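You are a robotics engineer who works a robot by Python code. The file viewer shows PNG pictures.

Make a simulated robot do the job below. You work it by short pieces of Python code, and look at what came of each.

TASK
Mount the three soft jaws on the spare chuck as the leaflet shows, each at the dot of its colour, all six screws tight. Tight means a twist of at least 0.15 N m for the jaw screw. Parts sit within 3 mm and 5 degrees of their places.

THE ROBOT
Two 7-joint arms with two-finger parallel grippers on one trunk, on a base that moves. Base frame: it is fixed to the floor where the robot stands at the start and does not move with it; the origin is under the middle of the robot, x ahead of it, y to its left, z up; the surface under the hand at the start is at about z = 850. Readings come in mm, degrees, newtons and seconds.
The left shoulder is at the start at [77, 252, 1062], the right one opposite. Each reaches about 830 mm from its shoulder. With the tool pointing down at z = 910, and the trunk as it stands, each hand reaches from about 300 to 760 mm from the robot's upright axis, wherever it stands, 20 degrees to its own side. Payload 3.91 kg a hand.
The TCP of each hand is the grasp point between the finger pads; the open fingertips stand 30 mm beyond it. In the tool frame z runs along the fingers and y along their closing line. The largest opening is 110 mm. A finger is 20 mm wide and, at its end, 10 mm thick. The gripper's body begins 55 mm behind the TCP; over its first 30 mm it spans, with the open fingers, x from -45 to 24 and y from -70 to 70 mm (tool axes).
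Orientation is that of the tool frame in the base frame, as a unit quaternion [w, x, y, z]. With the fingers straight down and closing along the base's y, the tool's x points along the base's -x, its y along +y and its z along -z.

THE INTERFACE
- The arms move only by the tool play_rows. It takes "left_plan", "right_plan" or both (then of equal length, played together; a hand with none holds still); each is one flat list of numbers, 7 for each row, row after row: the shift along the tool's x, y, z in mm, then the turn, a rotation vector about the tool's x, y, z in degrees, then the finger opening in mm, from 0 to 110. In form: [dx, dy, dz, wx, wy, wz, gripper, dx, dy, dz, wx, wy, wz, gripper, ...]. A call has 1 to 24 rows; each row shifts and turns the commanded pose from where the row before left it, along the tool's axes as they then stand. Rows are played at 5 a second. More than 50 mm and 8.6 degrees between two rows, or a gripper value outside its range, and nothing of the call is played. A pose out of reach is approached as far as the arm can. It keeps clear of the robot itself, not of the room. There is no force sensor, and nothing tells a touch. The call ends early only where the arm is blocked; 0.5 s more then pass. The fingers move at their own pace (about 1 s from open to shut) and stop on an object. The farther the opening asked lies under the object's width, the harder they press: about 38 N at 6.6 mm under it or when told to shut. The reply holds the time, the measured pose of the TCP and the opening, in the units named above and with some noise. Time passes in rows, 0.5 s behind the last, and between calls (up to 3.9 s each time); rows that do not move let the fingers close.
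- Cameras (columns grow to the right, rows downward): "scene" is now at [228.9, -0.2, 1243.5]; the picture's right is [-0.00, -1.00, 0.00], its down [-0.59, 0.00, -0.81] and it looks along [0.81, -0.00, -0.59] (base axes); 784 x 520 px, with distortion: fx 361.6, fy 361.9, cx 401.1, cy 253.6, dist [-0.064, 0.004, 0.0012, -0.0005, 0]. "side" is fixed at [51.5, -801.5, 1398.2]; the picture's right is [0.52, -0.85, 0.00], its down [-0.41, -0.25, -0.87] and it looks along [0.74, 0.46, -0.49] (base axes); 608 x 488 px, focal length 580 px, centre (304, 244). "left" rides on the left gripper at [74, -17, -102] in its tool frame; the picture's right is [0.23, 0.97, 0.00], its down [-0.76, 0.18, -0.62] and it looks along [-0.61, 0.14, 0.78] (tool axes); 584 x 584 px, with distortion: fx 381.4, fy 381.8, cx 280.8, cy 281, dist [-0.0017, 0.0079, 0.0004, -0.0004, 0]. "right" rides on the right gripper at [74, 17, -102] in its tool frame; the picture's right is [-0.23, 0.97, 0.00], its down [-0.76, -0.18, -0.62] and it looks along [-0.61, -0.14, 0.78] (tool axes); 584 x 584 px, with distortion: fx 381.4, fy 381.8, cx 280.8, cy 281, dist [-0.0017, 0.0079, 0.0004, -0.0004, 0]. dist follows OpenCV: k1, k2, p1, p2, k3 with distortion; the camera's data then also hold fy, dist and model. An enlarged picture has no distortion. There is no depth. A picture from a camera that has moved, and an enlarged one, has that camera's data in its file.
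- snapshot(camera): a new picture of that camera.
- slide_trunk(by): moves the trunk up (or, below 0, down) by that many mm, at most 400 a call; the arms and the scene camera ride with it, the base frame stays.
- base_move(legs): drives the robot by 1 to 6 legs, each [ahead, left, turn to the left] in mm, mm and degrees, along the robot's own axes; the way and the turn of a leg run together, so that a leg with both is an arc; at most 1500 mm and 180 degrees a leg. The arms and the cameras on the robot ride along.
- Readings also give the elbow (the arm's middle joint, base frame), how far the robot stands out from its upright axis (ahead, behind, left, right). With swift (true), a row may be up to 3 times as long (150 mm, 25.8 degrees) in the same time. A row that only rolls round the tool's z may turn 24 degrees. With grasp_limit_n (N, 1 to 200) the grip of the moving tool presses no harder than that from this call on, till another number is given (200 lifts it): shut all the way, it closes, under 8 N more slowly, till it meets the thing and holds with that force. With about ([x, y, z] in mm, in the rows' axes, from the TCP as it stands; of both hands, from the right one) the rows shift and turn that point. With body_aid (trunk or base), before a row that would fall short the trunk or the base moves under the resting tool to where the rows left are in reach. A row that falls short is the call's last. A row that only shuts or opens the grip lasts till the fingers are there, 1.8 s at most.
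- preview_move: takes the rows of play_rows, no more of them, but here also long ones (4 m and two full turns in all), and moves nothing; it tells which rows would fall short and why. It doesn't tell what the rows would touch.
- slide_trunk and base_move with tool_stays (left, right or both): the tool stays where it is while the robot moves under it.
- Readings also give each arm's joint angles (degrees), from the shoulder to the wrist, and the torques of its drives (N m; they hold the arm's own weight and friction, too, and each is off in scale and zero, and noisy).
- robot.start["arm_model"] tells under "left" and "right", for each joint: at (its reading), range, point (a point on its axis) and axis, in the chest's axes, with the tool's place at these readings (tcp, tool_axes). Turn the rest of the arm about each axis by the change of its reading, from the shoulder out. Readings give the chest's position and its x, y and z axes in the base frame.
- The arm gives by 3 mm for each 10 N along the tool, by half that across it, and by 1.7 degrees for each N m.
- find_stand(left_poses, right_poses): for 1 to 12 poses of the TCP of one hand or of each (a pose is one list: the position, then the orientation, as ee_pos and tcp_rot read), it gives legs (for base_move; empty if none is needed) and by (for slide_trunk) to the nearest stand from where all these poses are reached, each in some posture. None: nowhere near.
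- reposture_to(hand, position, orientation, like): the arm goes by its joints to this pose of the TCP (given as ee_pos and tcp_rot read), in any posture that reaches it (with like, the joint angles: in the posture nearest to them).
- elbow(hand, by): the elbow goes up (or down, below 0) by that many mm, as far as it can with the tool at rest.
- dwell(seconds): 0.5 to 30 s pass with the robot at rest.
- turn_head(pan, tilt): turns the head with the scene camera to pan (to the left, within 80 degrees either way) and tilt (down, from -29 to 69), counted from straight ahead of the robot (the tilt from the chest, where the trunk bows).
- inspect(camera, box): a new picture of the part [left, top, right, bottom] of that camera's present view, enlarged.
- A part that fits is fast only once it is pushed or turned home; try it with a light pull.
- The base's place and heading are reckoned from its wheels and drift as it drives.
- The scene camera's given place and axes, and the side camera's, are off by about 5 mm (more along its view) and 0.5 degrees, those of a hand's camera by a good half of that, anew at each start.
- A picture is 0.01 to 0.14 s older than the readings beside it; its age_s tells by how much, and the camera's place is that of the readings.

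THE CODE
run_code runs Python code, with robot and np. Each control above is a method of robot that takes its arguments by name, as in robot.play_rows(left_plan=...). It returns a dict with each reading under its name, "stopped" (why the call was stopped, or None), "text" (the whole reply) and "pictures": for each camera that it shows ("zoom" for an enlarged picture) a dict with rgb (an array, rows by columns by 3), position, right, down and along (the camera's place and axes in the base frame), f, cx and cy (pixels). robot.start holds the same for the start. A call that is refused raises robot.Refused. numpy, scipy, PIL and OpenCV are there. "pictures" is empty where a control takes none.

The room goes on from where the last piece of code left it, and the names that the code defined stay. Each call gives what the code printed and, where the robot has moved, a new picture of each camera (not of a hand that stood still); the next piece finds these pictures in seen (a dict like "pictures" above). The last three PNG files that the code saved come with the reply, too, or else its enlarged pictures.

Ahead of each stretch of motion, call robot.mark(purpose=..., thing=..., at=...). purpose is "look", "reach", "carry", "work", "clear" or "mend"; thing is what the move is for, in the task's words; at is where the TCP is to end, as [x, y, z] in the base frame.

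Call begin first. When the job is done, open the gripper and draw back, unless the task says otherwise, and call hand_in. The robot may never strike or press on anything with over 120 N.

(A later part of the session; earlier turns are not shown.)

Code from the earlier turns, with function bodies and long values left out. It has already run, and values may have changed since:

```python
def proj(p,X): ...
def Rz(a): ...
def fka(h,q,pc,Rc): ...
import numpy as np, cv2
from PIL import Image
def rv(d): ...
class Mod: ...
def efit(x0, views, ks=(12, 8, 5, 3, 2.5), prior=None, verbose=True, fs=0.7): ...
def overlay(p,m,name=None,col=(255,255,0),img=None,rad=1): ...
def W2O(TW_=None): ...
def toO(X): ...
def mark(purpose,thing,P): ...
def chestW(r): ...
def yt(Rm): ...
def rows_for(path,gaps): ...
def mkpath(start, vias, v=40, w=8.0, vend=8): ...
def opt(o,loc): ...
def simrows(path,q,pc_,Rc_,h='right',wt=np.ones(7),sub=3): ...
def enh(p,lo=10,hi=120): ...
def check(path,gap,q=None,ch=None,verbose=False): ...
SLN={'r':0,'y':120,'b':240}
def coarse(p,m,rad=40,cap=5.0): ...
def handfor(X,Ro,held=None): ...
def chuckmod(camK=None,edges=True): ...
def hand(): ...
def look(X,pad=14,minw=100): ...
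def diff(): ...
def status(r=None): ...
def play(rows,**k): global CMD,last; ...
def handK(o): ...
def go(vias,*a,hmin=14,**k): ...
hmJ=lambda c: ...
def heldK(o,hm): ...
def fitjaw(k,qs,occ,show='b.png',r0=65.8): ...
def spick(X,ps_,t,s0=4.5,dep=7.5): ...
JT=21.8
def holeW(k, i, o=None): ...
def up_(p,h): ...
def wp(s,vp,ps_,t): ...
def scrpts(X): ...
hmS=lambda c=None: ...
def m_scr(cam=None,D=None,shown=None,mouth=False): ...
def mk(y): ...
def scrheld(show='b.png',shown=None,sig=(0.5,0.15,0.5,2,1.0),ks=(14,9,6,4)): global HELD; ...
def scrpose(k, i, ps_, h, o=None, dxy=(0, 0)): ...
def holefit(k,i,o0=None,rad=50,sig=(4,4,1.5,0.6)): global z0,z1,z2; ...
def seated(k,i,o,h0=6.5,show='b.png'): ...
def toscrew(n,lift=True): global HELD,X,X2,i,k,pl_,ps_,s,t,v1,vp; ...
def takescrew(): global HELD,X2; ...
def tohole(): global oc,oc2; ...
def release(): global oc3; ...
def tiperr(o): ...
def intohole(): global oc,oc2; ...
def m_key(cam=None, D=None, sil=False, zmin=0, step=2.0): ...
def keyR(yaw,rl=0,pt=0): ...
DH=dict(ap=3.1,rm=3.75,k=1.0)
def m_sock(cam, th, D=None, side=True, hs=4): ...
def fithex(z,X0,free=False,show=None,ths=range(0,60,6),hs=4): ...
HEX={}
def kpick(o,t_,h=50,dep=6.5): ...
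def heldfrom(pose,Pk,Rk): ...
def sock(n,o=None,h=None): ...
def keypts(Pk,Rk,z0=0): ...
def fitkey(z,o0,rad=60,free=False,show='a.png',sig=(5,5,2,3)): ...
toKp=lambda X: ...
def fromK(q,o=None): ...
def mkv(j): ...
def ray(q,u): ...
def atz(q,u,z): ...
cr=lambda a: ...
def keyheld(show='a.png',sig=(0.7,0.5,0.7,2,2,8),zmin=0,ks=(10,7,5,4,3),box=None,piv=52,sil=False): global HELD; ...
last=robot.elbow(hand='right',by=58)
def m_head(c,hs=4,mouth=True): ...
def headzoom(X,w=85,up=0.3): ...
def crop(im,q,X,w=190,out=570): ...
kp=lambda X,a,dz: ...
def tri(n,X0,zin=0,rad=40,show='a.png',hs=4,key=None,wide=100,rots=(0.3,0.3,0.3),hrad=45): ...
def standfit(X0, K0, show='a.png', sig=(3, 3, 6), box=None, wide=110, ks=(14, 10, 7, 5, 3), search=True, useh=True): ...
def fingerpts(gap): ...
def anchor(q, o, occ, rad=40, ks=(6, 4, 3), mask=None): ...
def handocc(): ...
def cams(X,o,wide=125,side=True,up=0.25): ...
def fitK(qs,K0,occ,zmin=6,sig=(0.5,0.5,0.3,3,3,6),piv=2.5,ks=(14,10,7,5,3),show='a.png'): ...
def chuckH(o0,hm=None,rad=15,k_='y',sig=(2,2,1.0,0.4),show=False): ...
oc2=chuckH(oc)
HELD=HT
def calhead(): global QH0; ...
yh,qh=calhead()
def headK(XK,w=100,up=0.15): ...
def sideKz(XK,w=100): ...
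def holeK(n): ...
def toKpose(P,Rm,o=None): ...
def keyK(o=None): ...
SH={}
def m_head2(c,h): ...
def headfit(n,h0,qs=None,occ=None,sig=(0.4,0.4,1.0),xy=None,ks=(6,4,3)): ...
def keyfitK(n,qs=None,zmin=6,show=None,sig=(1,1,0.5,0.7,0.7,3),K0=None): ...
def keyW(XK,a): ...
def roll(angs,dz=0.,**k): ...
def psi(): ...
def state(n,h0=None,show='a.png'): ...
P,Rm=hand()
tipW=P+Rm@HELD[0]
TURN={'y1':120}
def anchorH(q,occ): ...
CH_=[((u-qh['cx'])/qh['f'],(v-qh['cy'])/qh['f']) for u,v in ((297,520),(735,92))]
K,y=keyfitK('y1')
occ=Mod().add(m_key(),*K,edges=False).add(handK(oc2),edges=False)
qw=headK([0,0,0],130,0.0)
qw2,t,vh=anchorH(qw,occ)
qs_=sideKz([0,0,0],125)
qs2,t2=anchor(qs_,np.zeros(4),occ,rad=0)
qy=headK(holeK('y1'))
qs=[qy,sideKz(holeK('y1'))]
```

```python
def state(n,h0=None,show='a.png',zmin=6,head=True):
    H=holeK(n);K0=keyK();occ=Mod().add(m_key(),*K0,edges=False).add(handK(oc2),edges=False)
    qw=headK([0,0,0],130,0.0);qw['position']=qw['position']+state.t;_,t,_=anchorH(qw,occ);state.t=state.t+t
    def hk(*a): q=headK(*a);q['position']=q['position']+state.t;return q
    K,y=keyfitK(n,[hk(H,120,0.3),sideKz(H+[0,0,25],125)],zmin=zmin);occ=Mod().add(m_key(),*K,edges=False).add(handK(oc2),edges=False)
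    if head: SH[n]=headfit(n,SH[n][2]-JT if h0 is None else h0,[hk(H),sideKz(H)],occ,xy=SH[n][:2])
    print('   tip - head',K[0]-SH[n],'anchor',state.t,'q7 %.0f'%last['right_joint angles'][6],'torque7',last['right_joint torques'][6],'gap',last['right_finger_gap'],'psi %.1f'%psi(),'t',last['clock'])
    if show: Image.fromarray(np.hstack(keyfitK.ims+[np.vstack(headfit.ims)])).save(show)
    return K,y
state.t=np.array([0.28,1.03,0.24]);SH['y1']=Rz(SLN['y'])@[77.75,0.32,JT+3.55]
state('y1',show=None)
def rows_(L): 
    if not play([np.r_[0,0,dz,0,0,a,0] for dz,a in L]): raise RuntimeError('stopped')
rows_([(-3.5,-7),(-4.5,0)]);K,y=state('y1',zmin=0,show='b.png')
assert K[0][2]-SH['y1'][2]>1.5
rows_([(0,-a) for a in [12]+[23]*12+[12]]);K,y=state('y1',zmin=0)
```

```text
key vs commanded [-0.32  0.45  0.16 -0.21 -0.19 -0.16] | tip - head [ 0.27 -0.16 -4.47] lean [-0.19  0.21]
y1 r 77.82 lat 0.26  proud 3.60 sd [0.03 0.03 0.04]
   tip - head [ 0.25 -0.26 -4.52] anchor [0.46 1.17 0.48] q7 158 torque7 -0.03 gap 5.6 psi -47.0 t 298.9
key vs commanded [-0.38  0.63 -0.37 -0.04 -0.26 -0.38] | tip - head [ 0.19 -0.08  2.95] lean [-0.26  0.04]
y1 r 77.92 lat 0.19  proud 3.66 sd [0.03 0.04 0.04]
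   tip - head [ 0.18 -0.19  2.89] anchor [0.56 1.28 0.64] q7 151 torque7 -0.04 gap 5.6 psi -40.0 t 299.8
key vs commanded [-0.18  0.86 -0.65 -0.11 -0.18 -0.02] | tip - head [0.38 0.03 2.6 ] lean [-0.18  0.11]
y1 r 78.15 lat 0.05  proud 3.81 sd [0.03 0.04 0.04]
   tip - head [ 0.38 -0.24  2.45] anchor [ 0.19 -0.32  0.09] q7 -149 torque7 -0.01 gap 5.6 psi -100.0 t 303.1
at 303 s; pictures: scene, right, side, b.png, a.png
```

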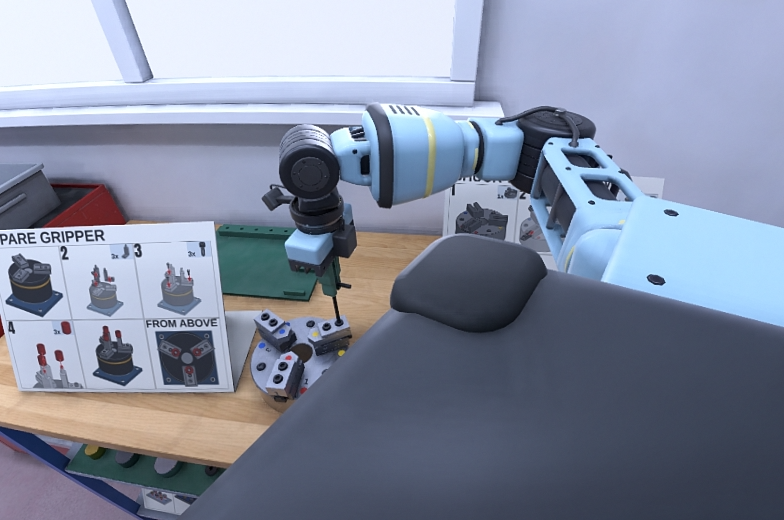

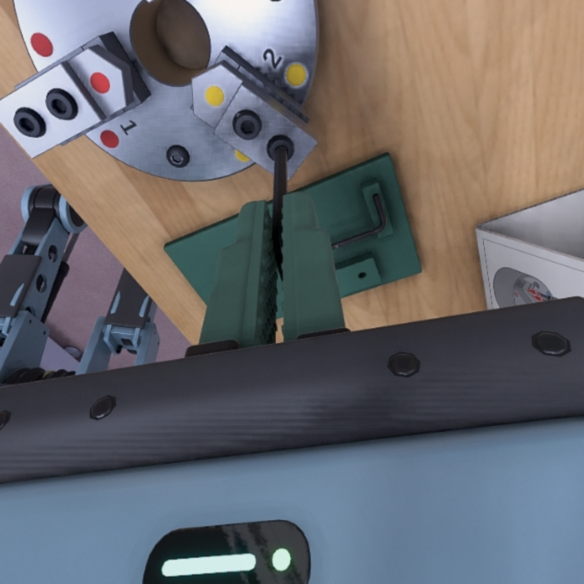

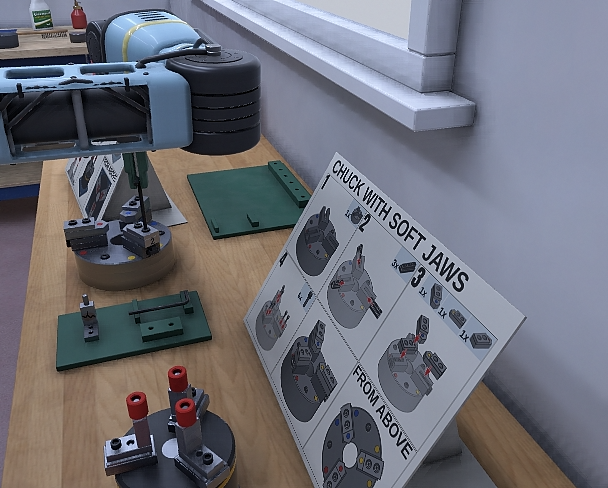

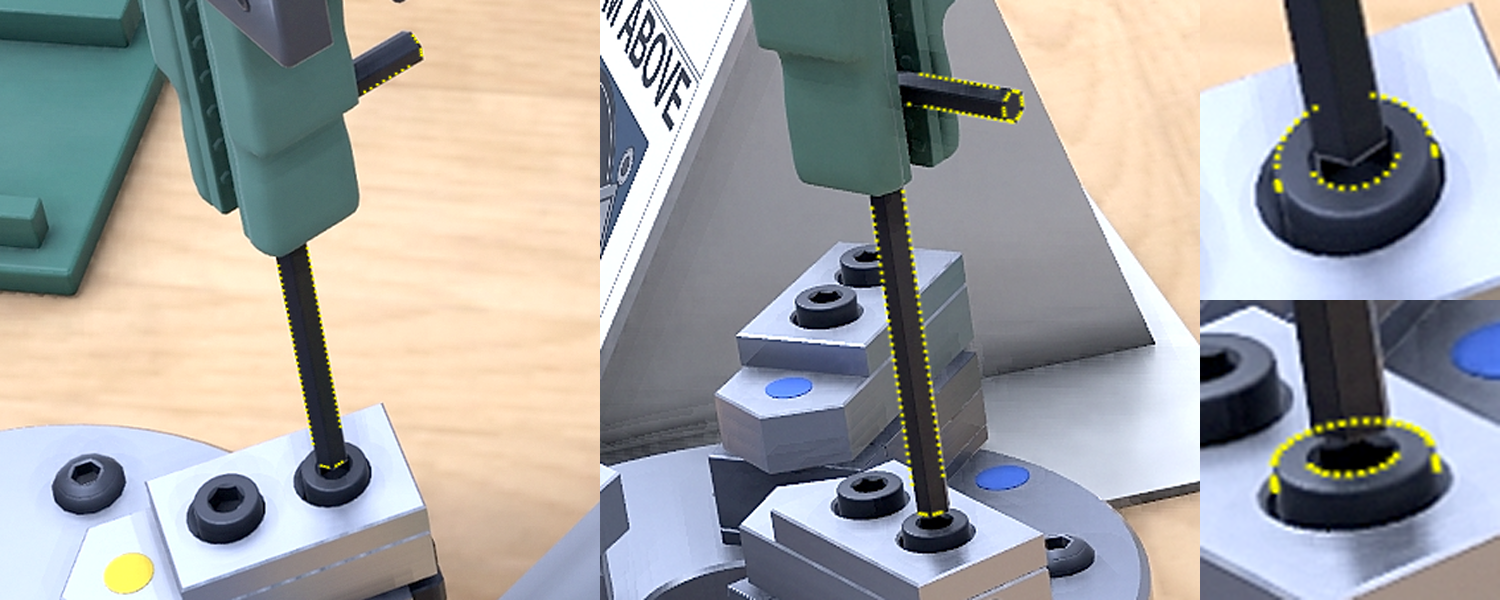

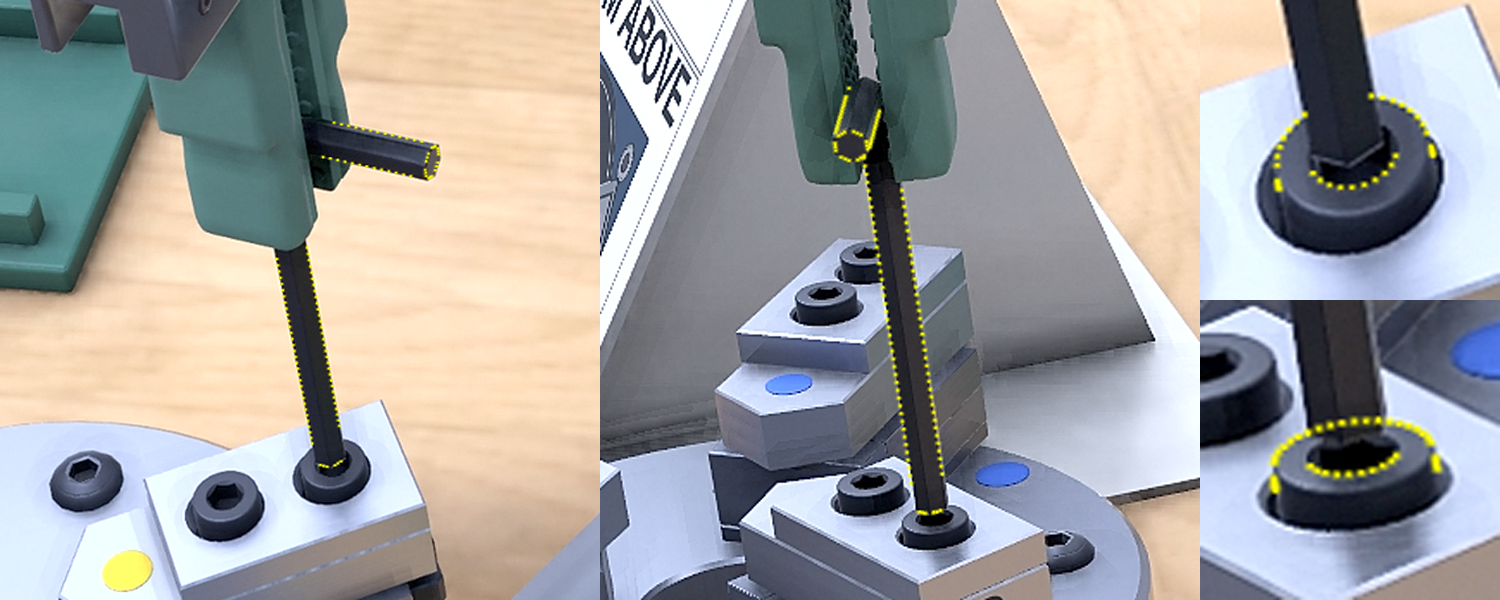

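```python
def anchorH(q,occ):
    m=Mod().add(chuckmod(q['position'],edges=False)).add(occ,edges=False);e=-q['position']/np.linalg.norm(q['position']);B=np.array([np.cross(e,[0,0,1.]),np.cross(e,np.cross(e,[0,0,1.]))]);B/=np.linalg.norm(B,axis=1)[:,None]
    def vh(y): q_=dict(q);q_['position']=q['position']+y@B;return q_,m
    def mask(u):
        x=(u[:,0]-q['cx'])/q['f'];y=(u[:,1]-q['cy'])/q['f'];return (y-CH_[0][1])*(CH_[1][0]-CH_[0][0])-(x-CH_[0][0])*(CH_[1][1]-CH_[0][1])<-0.0005
    vh.mask=mask;y0=B@-coarse(q,m,14)[0];t,_=efit(y0,[vh],ks=(5,4,3),prior=lambda y:(y-y0)/2,verbose=False);return t@B
def state(n,h0=None,show='a.png',zmin=6,head=True):
    H=holeK(n);K0=keyK();K0=(K0[0]+state.off,K0[1]);occ=Mod().add(m_key(),*K0,edges=False).add(handK(oc2),edges=False)
    t=anchorH(headK([0,0,0],130,0.0),occ)
    def hk(*a): q=headK(*a);q['position']=q['position']+t;return q
    K,y=keyfitK(n,[hk(H,120,0.3),sideKz(H+[0,0,25],125)],zmin=zmin,K0=K0);occ=Mod().add(m_key(),*K,edges=False).add(handK(oc2),edges=False)
    if zmin==0: state.off=K[0]-keyK()[0]
    if head: SH[n]=headfit(n,SH[n][2]-JT if h0 is None else h0,[hk(H),sideKz(H)],occ,xy=SH[n][:2] if zmin==0 else K[0][:2])
    print('   tip - head',K[0]-SH[n],'anchor',t,'q7 %.0f'%last['right_joint angles'][6],'torque7',last['right_joint torques'][6],'gap',last['right_finger_gap'],'psi %.1f'%psi(),'t',last['clock'])
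    if show: Image.fromarray(np.hstack(keyfitK.ims+[np.vstack(headfit.ims)])).save(show)
    return K,y
state.off=np.zeros(3);K,y=state('y1',3.6,zmin=0,show=None)
def toolvec(dK): return hand()[1].T@(Rz(oc2[3])@np.array(dK,float))
def nominal(n): return Rz(SLN[n[0]])@[54.9+22*int(n[1]),0,0]
def enter(n,K,pull=True,pre=0.8):
    # rows from the measured tip K into the socket
    d=SH[n]-K[0];e=(nominal(n)-SH[n])*[1,1,0]*(0.8 if pull else 0);h=-d[2]
    return [np.r_[toolvec([d[0],d[1],-(h-0.8)]),0,0,0,0],np.r_[toolvec([0,0,-3.2]),0,0,0,0],np.r_[toolvec(e+[0,0,-2.5-pre]),0,0,0,0]]
def turnrows(total,feed=True):
    n_=int(np.ceil((total-24)/23.9));a=[12]+[(total-24)/n_]*n_+[12] if total>48 else [total/2]*2 if total>23.9 else [total]
    return [np.r_[0,0,1.25*x/360*feed,0,0,x,0] for x in a]
try:
    ok=play(enter('y1',K)+turnrows(307));FEED=True
except robot.Refused as e:
    print(e);FEED=False;ok=play(enter('y1',K,pre=1.4)+turnrows(307,False))
TURN['y1']+=300;state('y1',2.55)
```

```text
key vs commanded [-0.2   0.81 -0.61 -0.15 -0.16  0.01] | tip - head [ 0.36 -0.29  2.49] lean [-0.16  0.15]
y1 r 78.15 lat 0.07  proud 3.80 sd [0.03 0.04 0.04]
   tip - head [ 0.37 -0.28  2.5 ] anchor [ 0.15 -0.36  0.05] q7 -149 torque7 -0.01 gap 5.6 psi -100.0 t 303.1
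key vs commanded [ 0.18 -0.84  0.76 -0.27 -0.22  0.03] | tip - head [ 0.73 -1.68 -6.01] lean [-0.22  0.27]
y1 r 76.56 lat 0.37  proud 2.51 sd [0.04 0.04 0.04]
   tip - head [ 0.2  -0.15 -4.72] anchor [ 0.03  0.53 -0.25] q7 158 torque7 -0.02 gap 5.6 psi -47.0 t 307.0
at 307 s; pictures: scene, right, side, a.png
```

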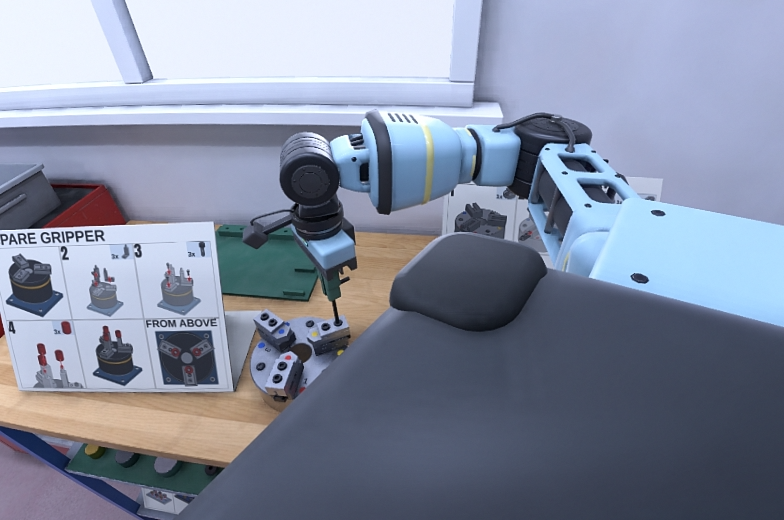

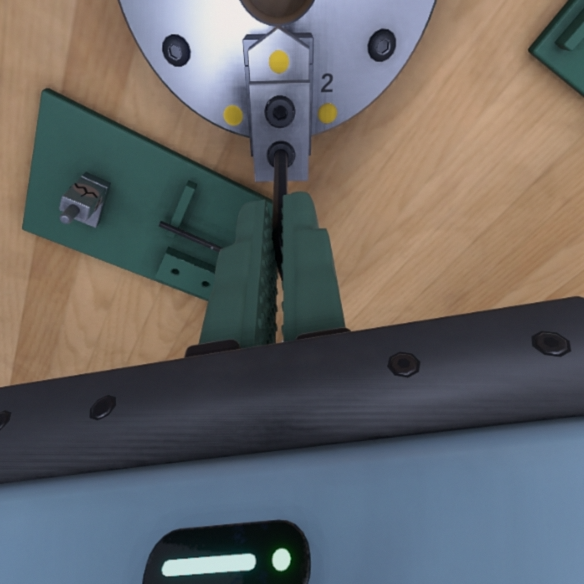

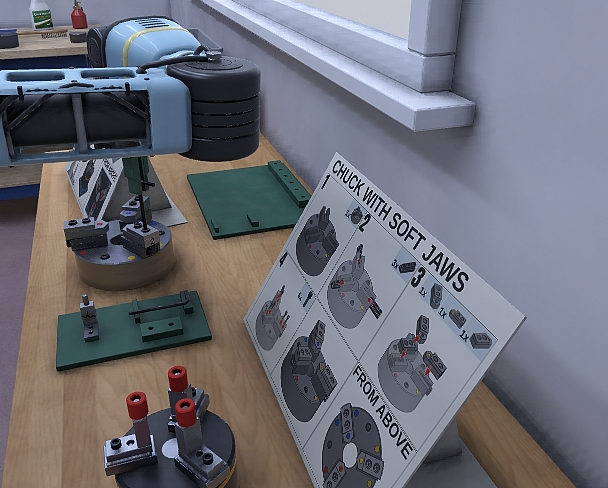

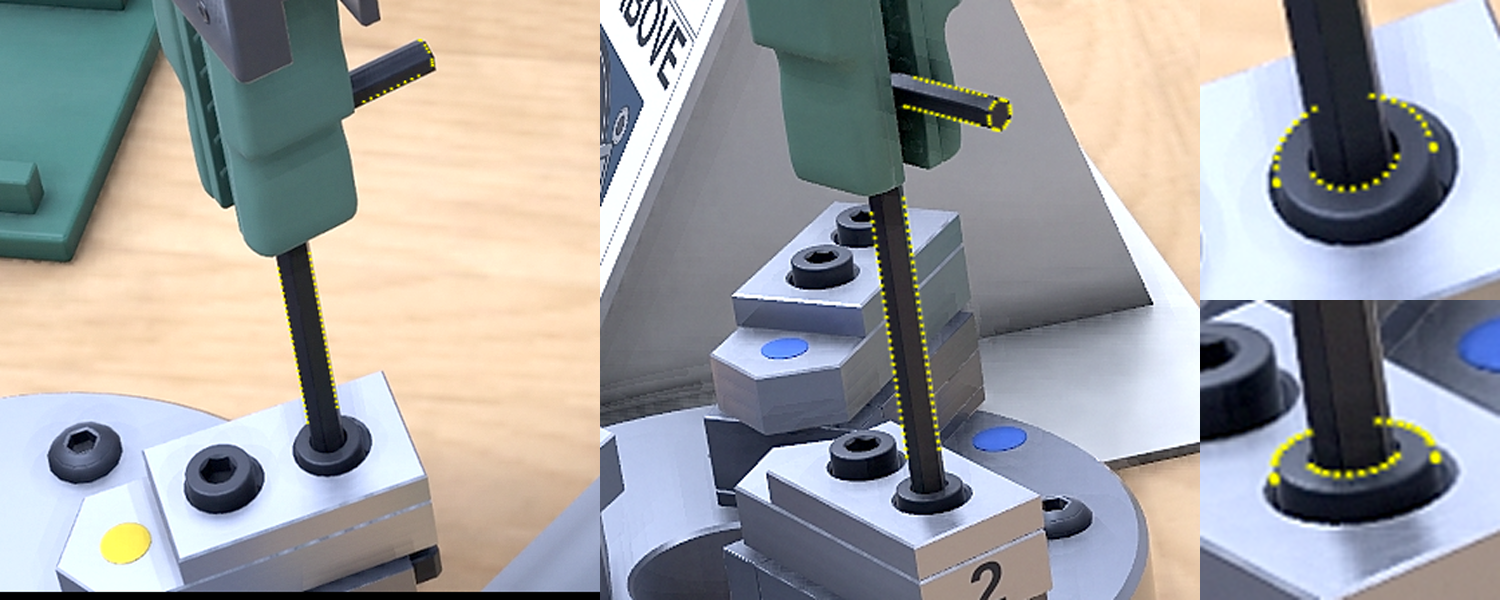

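```python
print(FEED)
def windback(n,ang=300,lift=8.3):
    n_=int(np.ceil((ang-24)/23.9));a=[12]+[(ang-24)/n_]*n_+[12]
    rows_([(-3.8,-7),(-(lift-3.8),0)]+[(0,-x) for x in a]);K,y=state(n,zmin=0,show=None)
    d=K[0]-SH[n];assert np.hypot(*d[:2])<2 and 1<d[2]<5;return K
def nominal(n): return Rz(SLN[n[0]])@[54.9+22*int(n[1]),0.1,0]
def enter(n,K,pull=0.5,pre=0.6):
    d=SH[n]-K[0];e=(nominal(n)-SH[n])*[1,1,0]*pull;h=-d[2]
    return [np.r_[toolvec([d[0],d[1],-(h-0.8)]),0,0,0,0],np.r_[toolvec([0,0,-3.2]),0,0,0,0],np.r_[toolvec(e+[0,0,-2.5-pre]),0,0,0,0]]
def stroke(n,K,ang=300,show=None):
    h=SH[n][2]-JT
    if not play(enter(n,K)+turnrows(ang+7)): raise RuntimeError('stopped')
    TURN[n]=TURN.get(n,0)+ang;K,y=state(n,h-1.25*ang/360,show=show);print(' == %s turned %d proud %.2f'%(n,TURN[n],SH[n][2]-JT))
    assert (K[0]-SH[n])[2]<-3.5 and last['right_finger_gap']<6.5
for j in range(2):
    K=windback('y1');stroke('y1',K,show='a.png')
```

```text
True
key vs commanded [ 0.02  0.24  0.45 -0.19 -0.11 -0.54] | tip - head [0.04 0.93 3.27] lean [-0.11  0.19]
y1 r 77.56 lat -0.02  proud 2.70 sd [0.05 0.05 0.06]
   tip - head [ 0.19 -0.14  3.08] anchor [ 0.05 -0.05 -0.01] q7 -149 torque7 -0.08 gap 5.6 psi -100.0 t 310.5
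key vs commanded [ 0.29 -0.75  0.6   0.   -0.15  0.82] | tip - head [ 0.4  -1.06 -5.97] lean [-0.15 -0.  ]
y1 r 76.58 lat 0.34  proud 1.55 sd [0.04 0.06 0.05]
   tip - head [ 0.23 -0.04 -4.82] anchor [ 0.13  0.1  -0.14] q7 158 torque7 -0.06 gap 5.6 psi -47.0 t 314.2
 == y1 turned 864 proud 1.55
key vs commanded [-0.08 -0.27 -0.09 -0.19 -0.17  0.11] | tip - head [-0.14  0.44  2.8 ] lean [-0.17  0.19]
y1 r 76.84 lat 0.22  proud 1.69 sd [0.05 0.06 0.05]
   tip - head [-0.12  0.16  2.66] anchor [ 0.09 -0.19  0.03] q7 -149 torque7 -0.11 gap 5.6 psi -100.0 t 317.8
key vs commanded [ 0.1  -0.72  0.46 -0.12 -0.38  1.54] | tip - head [ 0.13 -0.66 -6.11] lean [-0.38  0.12]
y1 r 76.51 lat 0.44  proud 0.51 sd [0.06 0.06 0.06]
   tip - head [ 0.16 -0.26 -4.93] anchor [-0.02  0.88 -0.38] q7 158 torque7 -0.04 gap 5.6 psi -47.0 t 321.6
 == y1 turned 1164 proud 0.51
at 322 s; pictures: scene, side, a.png
```

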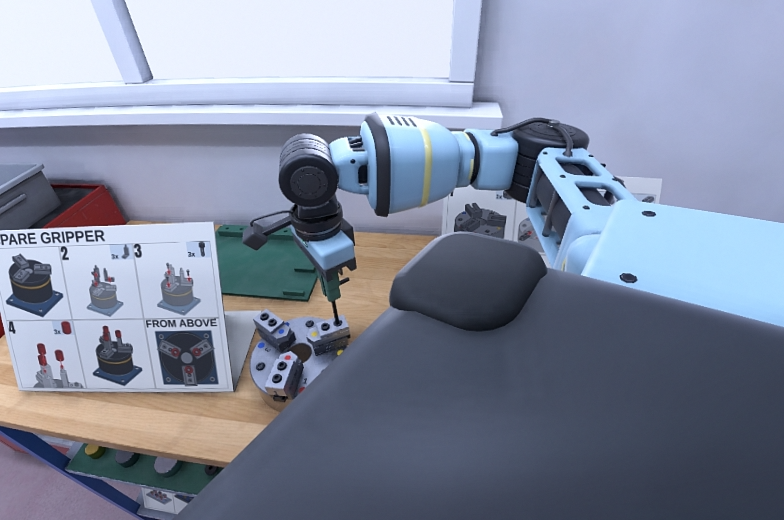

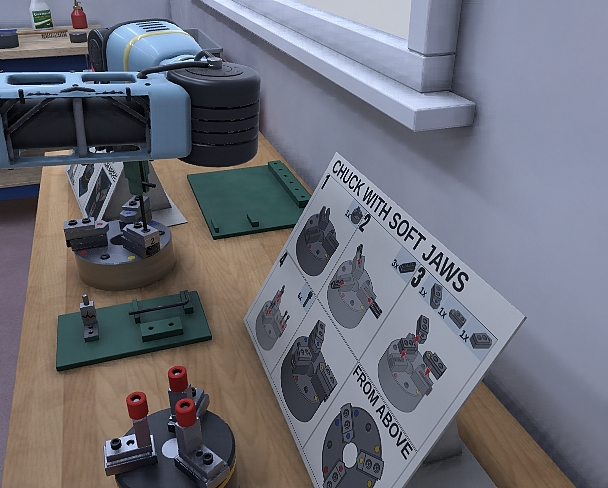

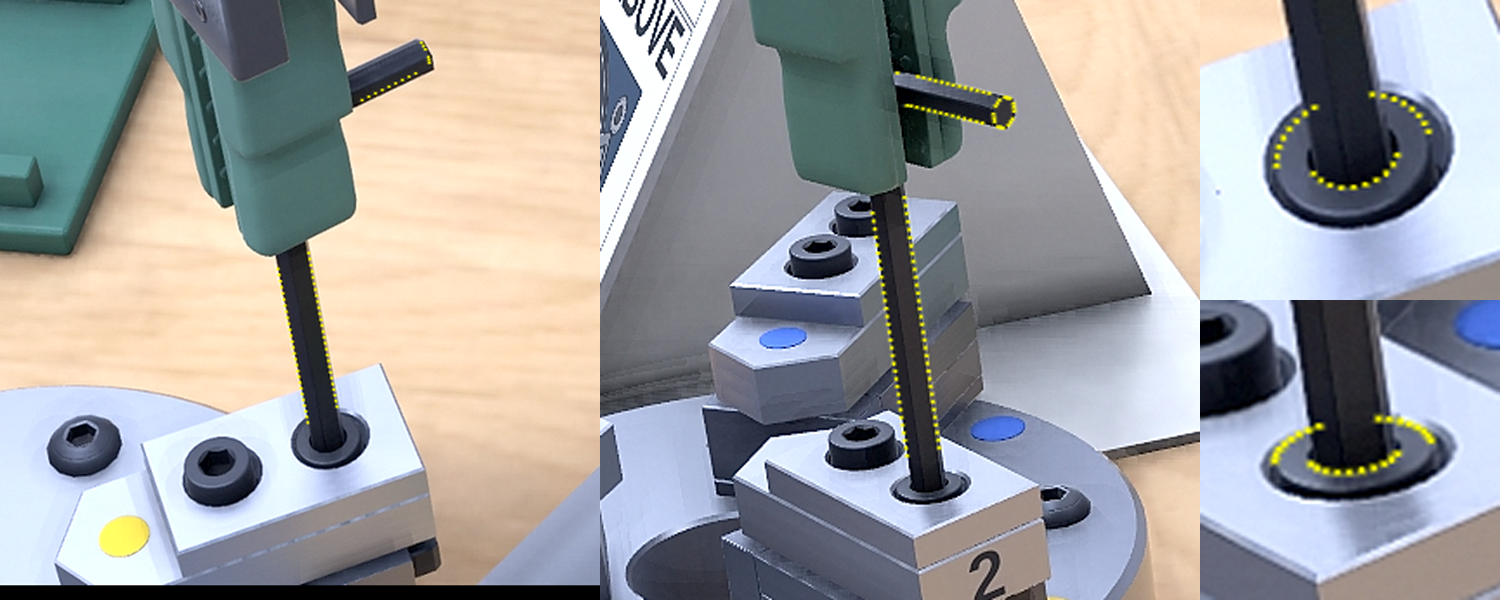

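```python
status()
def tq(): return last['right_joint torques'][6]
def creep(n,steps,step=24,thr=0.14):
    for j in range(steps):
        if last['right_joint angles'][6]+step>168: print('wrist at its end');return False
        if not play([np.r_[0,0,0.04,0,0,step,0]]): return True
        TURN[n]+=step;print('  turned',TURN[n],'torque7',tq(),'gap',last['right_finger_gap'],'read-cmd turn',diff()[1].round(1))
        if tq()>thr or last['right_finger_gap']>6.3: return True
    return False
K=windback('y1');play(enter('y1',K)+turnrows(103));TURN['y1']+=96;print(tq(),last['right_finger_gap'])
if tq()<0.14 and last['right_finger_gap']<6.3: r_=creep('y1',9)
state('y1',0.51-1.25*(TURN['y1']-1164)/360)
```

```text
t 321.6 tip [ 576.4  314.2 1018.8] ytr [-47.  -0.  -0.] gap 5.6 q [90, 64, -80, 114, 87, -93, 158] phi 94 clr 154/136 read-cmd [-1.5 -0.3  0.5] [-0.   0.2 -0.3] 
key vs commanded [-0.05  0.52 -0.92 -0.22 -0.24  0.13] | tip - head [0.01 0.98 2.  ] lean [-0.24  0.22]
y1 r 76.89 lat 0.17  proud 0.67 sd [0.06 0.06 0.06]
   tip - head [-0.03  0.51  1.83] anchor [ 0.    0.39 -0.17] q7 -149 torque7 -0.11 gap 5.6 psi -100.0 t 325.1
-0.02 5.6
  turned 1284 torque7 0.0 gap 5.6 read-cmd turn [ 0.1 -0.2  0.2]
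  turned 1308 torque7 -0.12 gap 5.6 read-cmd turn [ 0.1 -0.2 -0. ]
  turned 1332 torque7 -0.02 gap 5.6 read-cmd turn [-0.1 -0.3  0.2]
  turned 1356 torque7 -0.11 gap 5.6 read-cmd turn [-0.  -0.   0.2]
  turned 1380 torque7 -0.02 gap 5.6 read-cmd turn [ 0.1  0.1 -0.2]
  turned 1404 torque7 -0.09 gap 5.6 read-cmd turn [ 0.2  0.  -0.2]
  turned 1428 torque7 -0.05 gap 5.6 read-cmd turn [-0.1 -0.1 -0.3]
  turned 1452 torque7 0.22 gap 5.6 read-cmd turn [-0.2 -0.1  0.5]
key vs commanded [ 0.56  0.02  1.18 -0.13 -0.78  1.73] | tip - head [ 0.59  0.04 -5.  ] lean [-0.78  0.12]
y1 r 76.57 lat -0.30  proud 0.19 sd [0.05 0.05 0.05]
   tip - head [ 0.02  0.09 -4.52] anchor [ 0.01  0.46 -0.21] q7 145 torque7 0.22 gap 5.6 psi -35.0 t 332.4
at 332 s; pictures: scene, right, side, a.png
```

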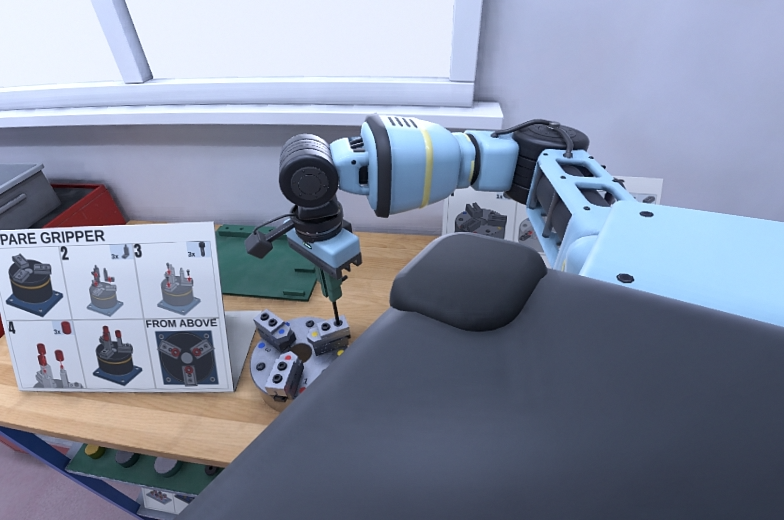

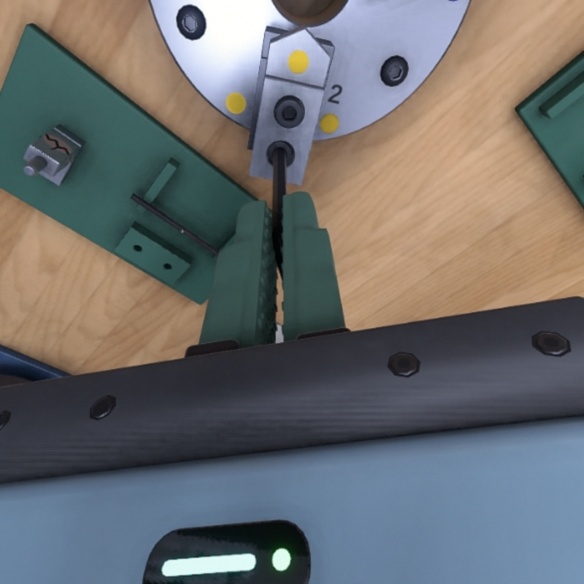

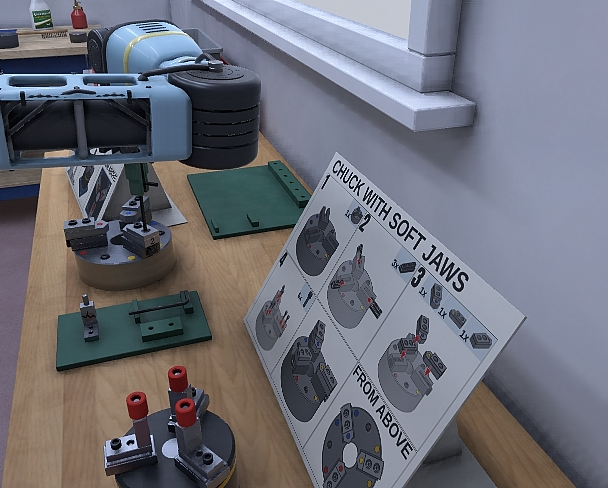

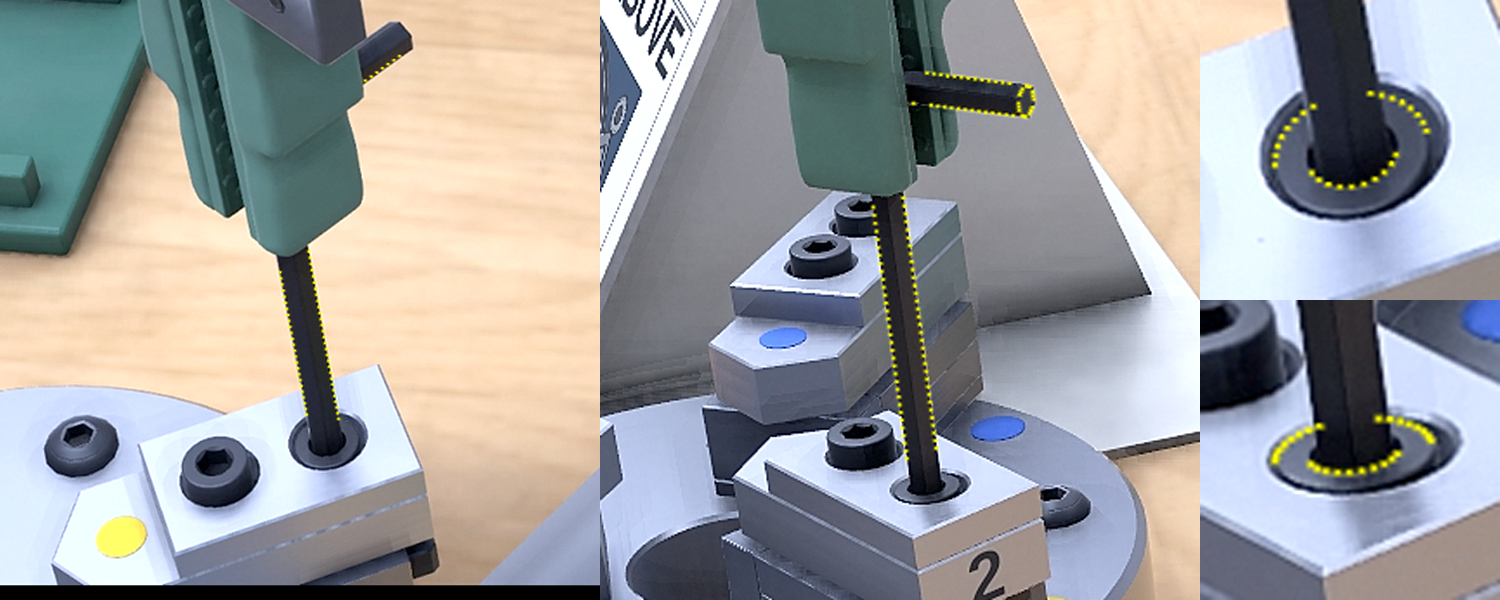

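```python
for j in range(2):
    creep('y1',1,step=6)
    if last['right_finger_gap']>6.3 or tq()>0.42: break
K,y=state('y1')
```

```text
turned 1458 torque7 0.3 gap 5.6 read-cmd turn [-0.3  0.1  0.4]
  turned 1464 torque7 0.36 gap 5.3 read-cmd turn [-0.3 -0.1  0.6]
key vs commanded [ 0.71 -0.16  1.09 -0.13 -0.52  3.52] | tip - head [ 0.17 -0.09 -4.68] lean [-0.52  0.12]
y1 r 76.59 lat -0.28  proud 0.19 sd [0.05 0.05 0.05]
   tip - head [ 0.2  -0.1  -4.69] anchor [-0.01  0.52 -0.22] q7 157 torque7 0.36 gap 5.3 psi -47.0 t 333.6
at 334 s; pictures: scene, right, side, a.png
```

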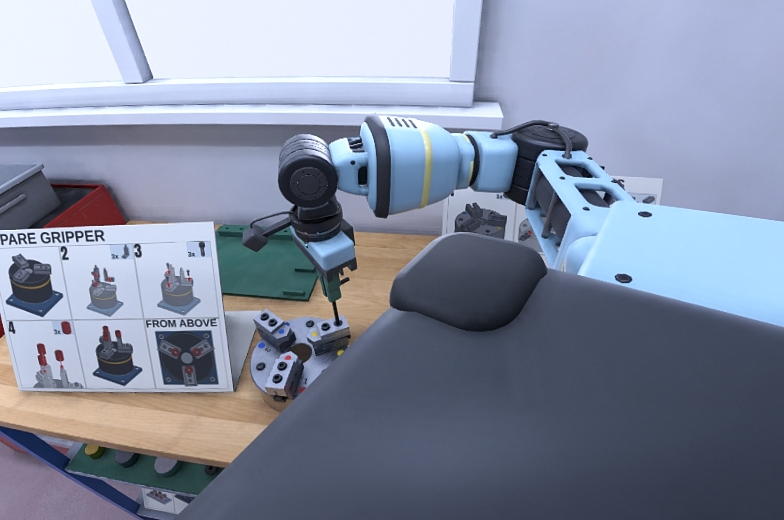

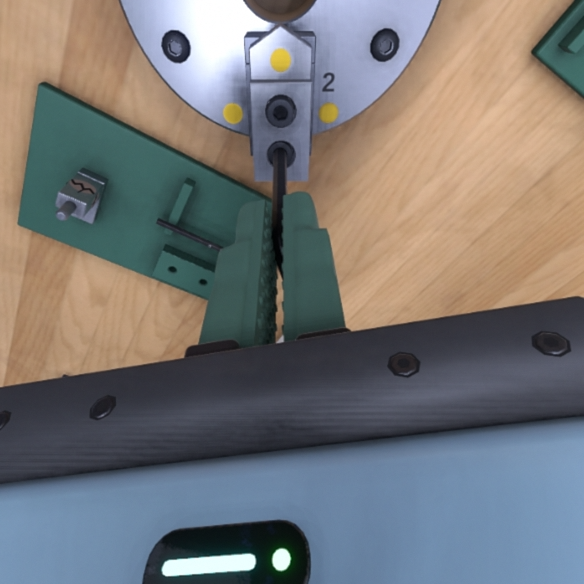

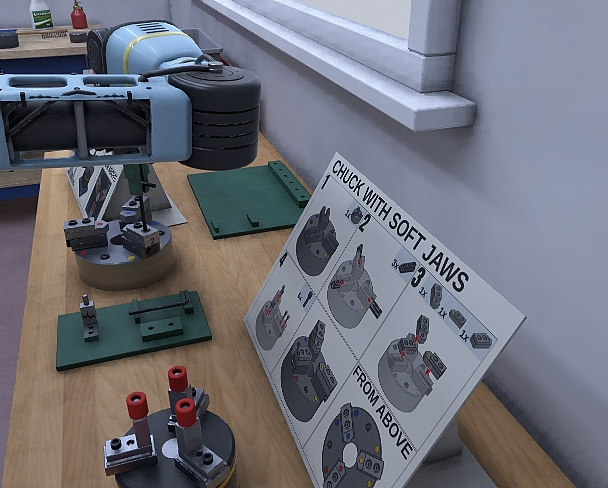

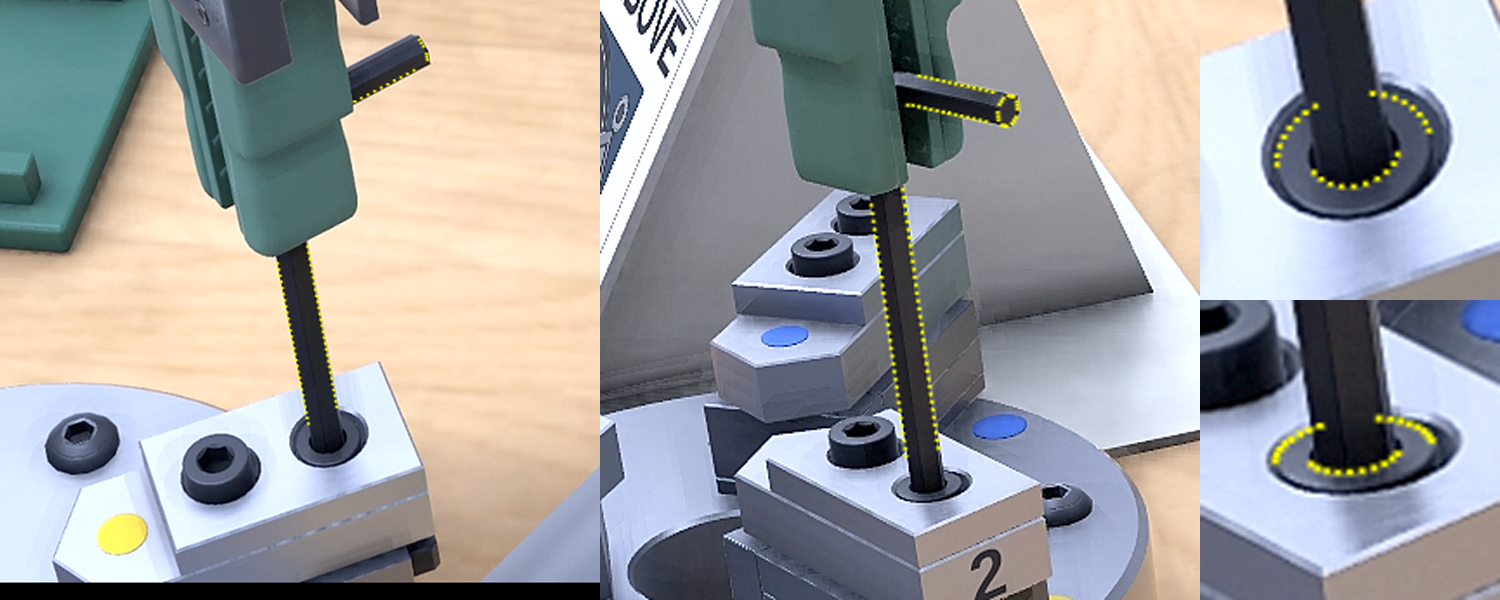

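```python
TQ={'y1':[0.36]}
def toW(XK): return opt(oc2,np.array(XK)-state.off)
def hexnow(n,show='b.png',h=None):
    if h is not None:
        K0=keyK();occ=Mod().add(m_key(),K0[0]+state.off,K0[1],edges=False).add(handK(oc2),edges=False);t=anchorH(headK([0,0,0],130,0.0),occ);q=headK(holeK(n));q['position']=q['position']+t
        SH[n]=headfit(n,h,[q,sideKz(holeK(n))],occ,ks=(9,6,4,3))
    X=toW(SH[n]);z=look(X+np.array([[8,8,0],[-8,-8,0],[8,-8,0],[-8,8,0]]));y,im=fithex(z,X,hs=max(1.6,SH[n][2]-JT-0.8))
    if show: Image.fromarray(np.hstack([im]+[cv2.resize(i_,(380,380)) for i_ in headfit.ims])).save(show)
    return y[3]%60
th=hexnow('y0',h=5.1);print(th,'before',HEX['y0'])
```

```text
y0 r 54.68 lat 0.12  proud 5.15 sd [0.03 0.04 0.04]
hex [ 0.18  0.44 -0.06] angle 26.0 (scan 24) [3.06 3.7  1.05] sd 1.9
25.97639655282737 before 44.15088358142273
at 334 s; pictures: b.png
```

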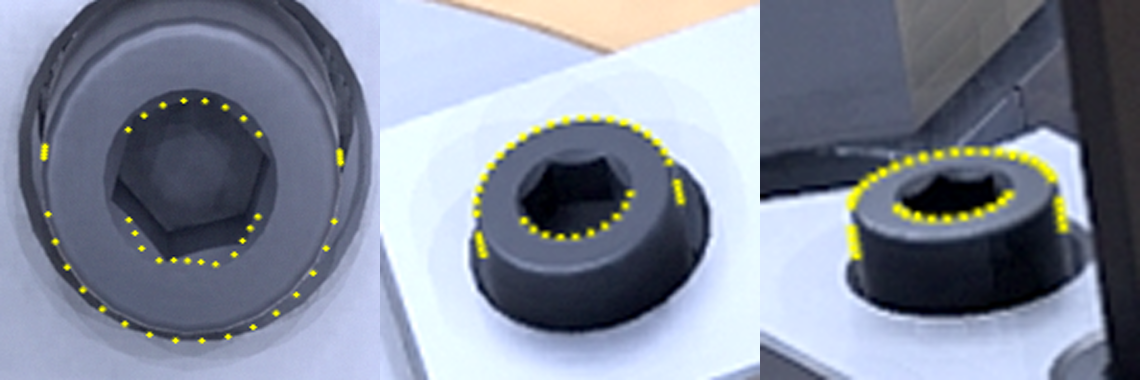

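```python
from scipy.ndimage import map_coordinates as mc
def hexscan(q,X):
    im=cv2.GaussianBlur(q['rgb'].astype(np.float32).mean(2),(0,0),0.6);c=q['position']-X;a=np.degrees(np.arctan2(c[1],c[0]));bs=a+180+np.linspace(-80,80,120);sc=[];ths=np.arange(0,60,1.)
    def cur(th,dz=0):
        r_=DH['ap']/np.cos(np.radians((bs-th)%60-30));return proj(q,X+np.c_[r_*np.cos(np.radians(bs)),r_*np.sin(np.radians(bs)),-(DH['rm']-r_)*DH['k']+dz])
    u0=proj(q,X[None]).reshape(-1)
    for th in ths:
        u=cur(th);n_=u0-u;n_/=np.linalg.norm(n_,axis=1)[:,None];b_=-1e9
        for dx in (-0.7,0,0.7):
            for dy in (-0.7,0,0.7):
                v=u+[dx,dy];b_=max(b_,np.mean(np.tanh((mc(im,(v-1.0*n_).T[::-1],order=1)-mc(im,(v+1.0*n_).T[::-1],order=1))/15)))
        sc.append(b_)
    sc=np.array(sc);w=np.clip(sc-(sc.max()-0.4*np.ptp(sc)),0,None);th=np.degrees(np.angle((w*np.exp(6j*np.radians(ths))).sum()))/6%60
    w_=int(7*q['f']/np.linalg.norm(c));x0,y0=int(u0[0])-w_,int(u0[1])-w_;o_=cv2.resize(enh(q,3,120)[y0:y0+2*w_,x0:x0+2*w_],(400,400),interpolation=cv2.INTER_CUBIC)
    for p in cur(th)[::5]: cv2.circle(o_,tuple(np.round((p-[x0,y0]+0.5)*200/w_-0.5).astype(int).tolist()),2,(255,255,0),-1)
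    return th,np.ptp(sc),o_
def hexnow(n,h=None,show='b.png'):
    K0=keyK();occ=Mod().add(m_key(),K0[0]+state.off,K0[1],edges=False).add(handK(oc2),edges=False);t=anchorH(headK([0,0,0],130,0.0),occ);q=headK(holeK(n));q['position']=q['position']+t;q2=sideKz(holeK(n))
    SH[n]=headfit(n,SH[n][2]-JT if h is None else h,[q,q2],occ,ks=(9,6,4,3));a=hexscan(q,SH[n]);b=hexscan(q2,SH[n]);th=(a[0]+oc2[3])%60
    print(n,'hex corner at %.1f (head cam, contrast %.2f), %.1f (side cam, %.2f)'%(th,a[1],(b[0]+oc2[3])%60,b[1]));hexnow.im=np.hstack([a[2],b[2]])
    if show: Image.fromarray(hexnow.im).save(show)
    return th
ims=[]
for n in ('y0','r1','r0','b1','b0'):
    th=hexnow(n,show=None);print('   before',round(HEX[n],1));ims.append(hexnow.im[:,:400]);HEX[n+'n']=th
Image.fromarray(np.hstack(ims)).save('b.png')
```

```text
y0 r 54.67 lat 0.12  proud 5.15 sd [0.03 0.04 0.04]
y0 hex corner at 42.6 (head cam, contrast 0.32), 43.6 (side cam, 0.17)
   before 44.2
r1 r 76.68 lat -0.05  proud 4.50 sd [0.03 0.04 0.04]
r1 hex corner at 53.2 (head cam, contrast 0.34), 54.4 (side cam, 0.20)
   before 52.8
r0 r 54.66 lat -0.17  proud 4.47 sd [0.03 0.04 0.04]
r0 hex corner at 43.4 (head cam, contrast 0.33), 46.3 (side cam, 0.17)
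   before 43.1
b1 r 77.01 lat -0.07  proud 4.51 sd [0.04 0.05 0.05]
b1 hex corner at 44.7 (head cam, contrast 0.30), 39.2 (side cam, 0.19)
   before 44.8
b0 r 54.88 lat 0.08  proud 4.57 sd [0.03 0.04 0.04]
b0 hex corner at 48.2 (head cam, contrast 0.31), 51.7 (side cam, 0.17)
   before 48.6
at 334 s; pictures: b.png
```

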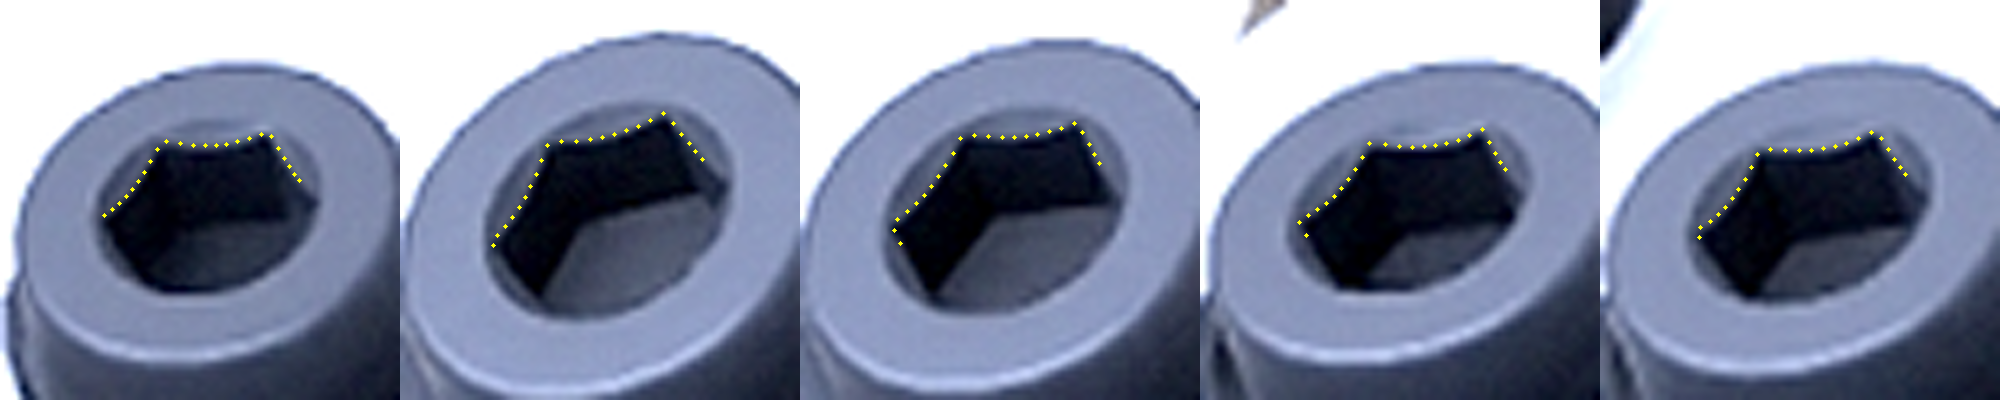

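```python
def transfer(n,th,unload=10,q7min=-166,want=None,dry=False):
    # out of the present socket, over to screw n; the wrist winds back on the way
    P,Rm=hand();t0=P+Rm@HELD[0];p0=psi();q7=last['right_joint angles'][6];ch=chestW(last);q=np.array(last['right_joint angles'])
    Xt=toW(SH[n]);zt=toW([0,0,JT+9.5])[2];e=handfor(np.r_[Xt[:2],zt],Rz(p0));dq=simrows([fka('right',q,*ch)[3:5]]+mkpath(hand(),[e],20)[1:],q,*ch)[-1][0][6]-q7
    back=[b for b in (th-p0)%60+60*np.arange(6) if q7+dq-b>=q7min];B=max(back) if want is None else min(back,key=lambda b:abs(q7+dq-b-want))
    path=[hand(),handfor(t0+[0,0,3.8],Rz(p0+min(unload,8.5))),handfor(np.r_[t0[:2],max(zt-4,t0[2]+8.5)],Rz(p0+unload))]
    R_=B-unload;N=max(int(np.ceil(abs(R_)/23.5))+1,int(np.linalg.norm(Xt[:2]-t0[:2])/25)+4);w=np.r_[0.5,np.ones(N-2),0.5];a=np.cumsum(w)/w.sum()
    for j in range(N):
        s_=np.clip((j+1-1.0)/(N-2.0),0,1);s_=s_*s_*(3-2*s_);z_=zt if j<N-1 else Xt[2]+3
        path.append(handfor(np.r_[t0[:2]+(Xt[:2]-t0[:2])*s_,z_],Rz(p0+unload+R_*a[j])))
    m=check(path,6)
    if dry: return path
    assert m[0]>2 and m[1]>25 and m[2]>10
    mark('work','jaw screw',path[-1][0]-[0,0,8])
    rows=rows_for(path,[0]*(len(path)-1))
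    for r_ in rows: r_[3:5]=0
    if not play(rows): raise RuntimeError('stopped')
    K,y=state(n,zmin=0,show='a.png');d=K[0]-SH[n];assert np.hypot(*d[:2])<3.5 and 1<d[2]<5;return K
def room(): return int(166-last['right_joint angles'][6]-7)
th=HEX['y0n'];K=transfer('y0',th);print(room())
```

```text
plan: rows 12 margin 12 arm 243 hand 127 lowest 1097 tip 148 err -310.2 q end [17, 4, -76, 14, 42, -18, 137] phi 119
Traceback (most recent call last):
  File "code195", line 20, in <module>
    th=HEX['y0n'];K=transfer('y0',th);print(room())
                    ~~~~~~~~^^^^^^^^^
  File "code195", line 17, in transfer
    if not play(rows): raise RuntimeError('stopped')
           ~~~~^^^^^^
  File "code64", line 23, in play
    last=robot.play_rows(right_plan=[float(x) for x in np.concatenate(rows[i:i+24])],**k)
Refused: row 3 steps farther than a row can; nothing moved
at 334 s; pictures: scene, side
```

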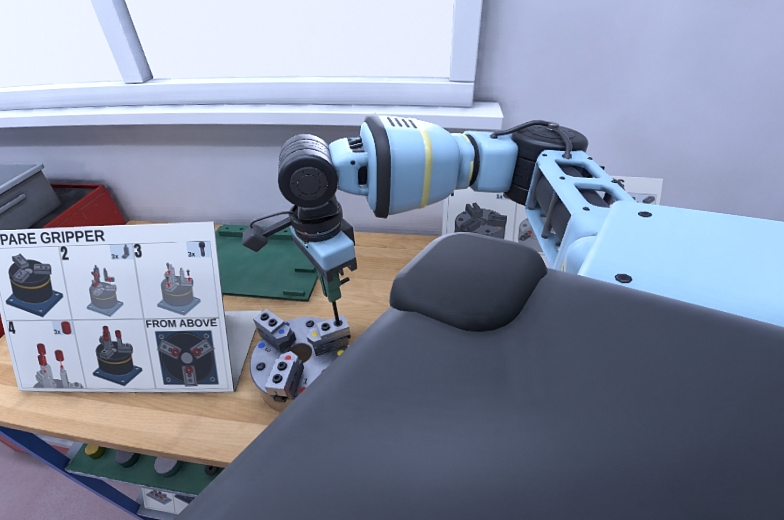

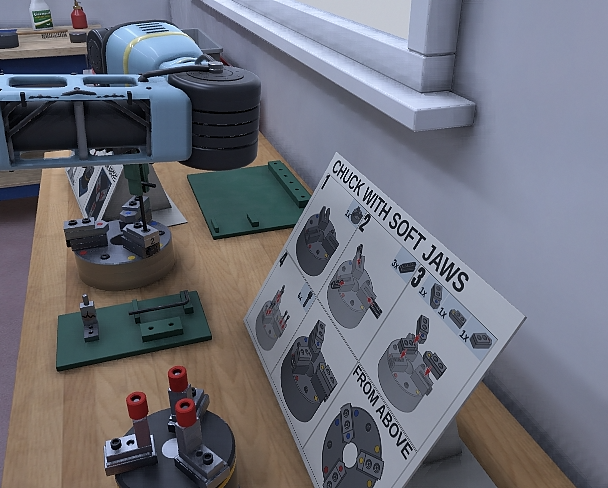

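```python
def toW(X): A,b=W2O();return (np.array(X,float)-b)@A
def KtoW(XK): return opt(oc2,np.array(XK)-state.off)
print(toW(toO(np.array([500.,300,900]))));status()
```

```text
[500. 300. 900.]
t 333.6 tip [ 576.3  314.7 1019. ] ytr [-47.  -0.  -0.] gap 5.3 q [88, 64, -78, 115, 86, -94, 157] phi 95 clr 152/136 read-cmd [-2.1 -2.2  1. ] [-0.3 -0.1  0.6]
at 334 s; pictures: none, as the robot has not moved
```

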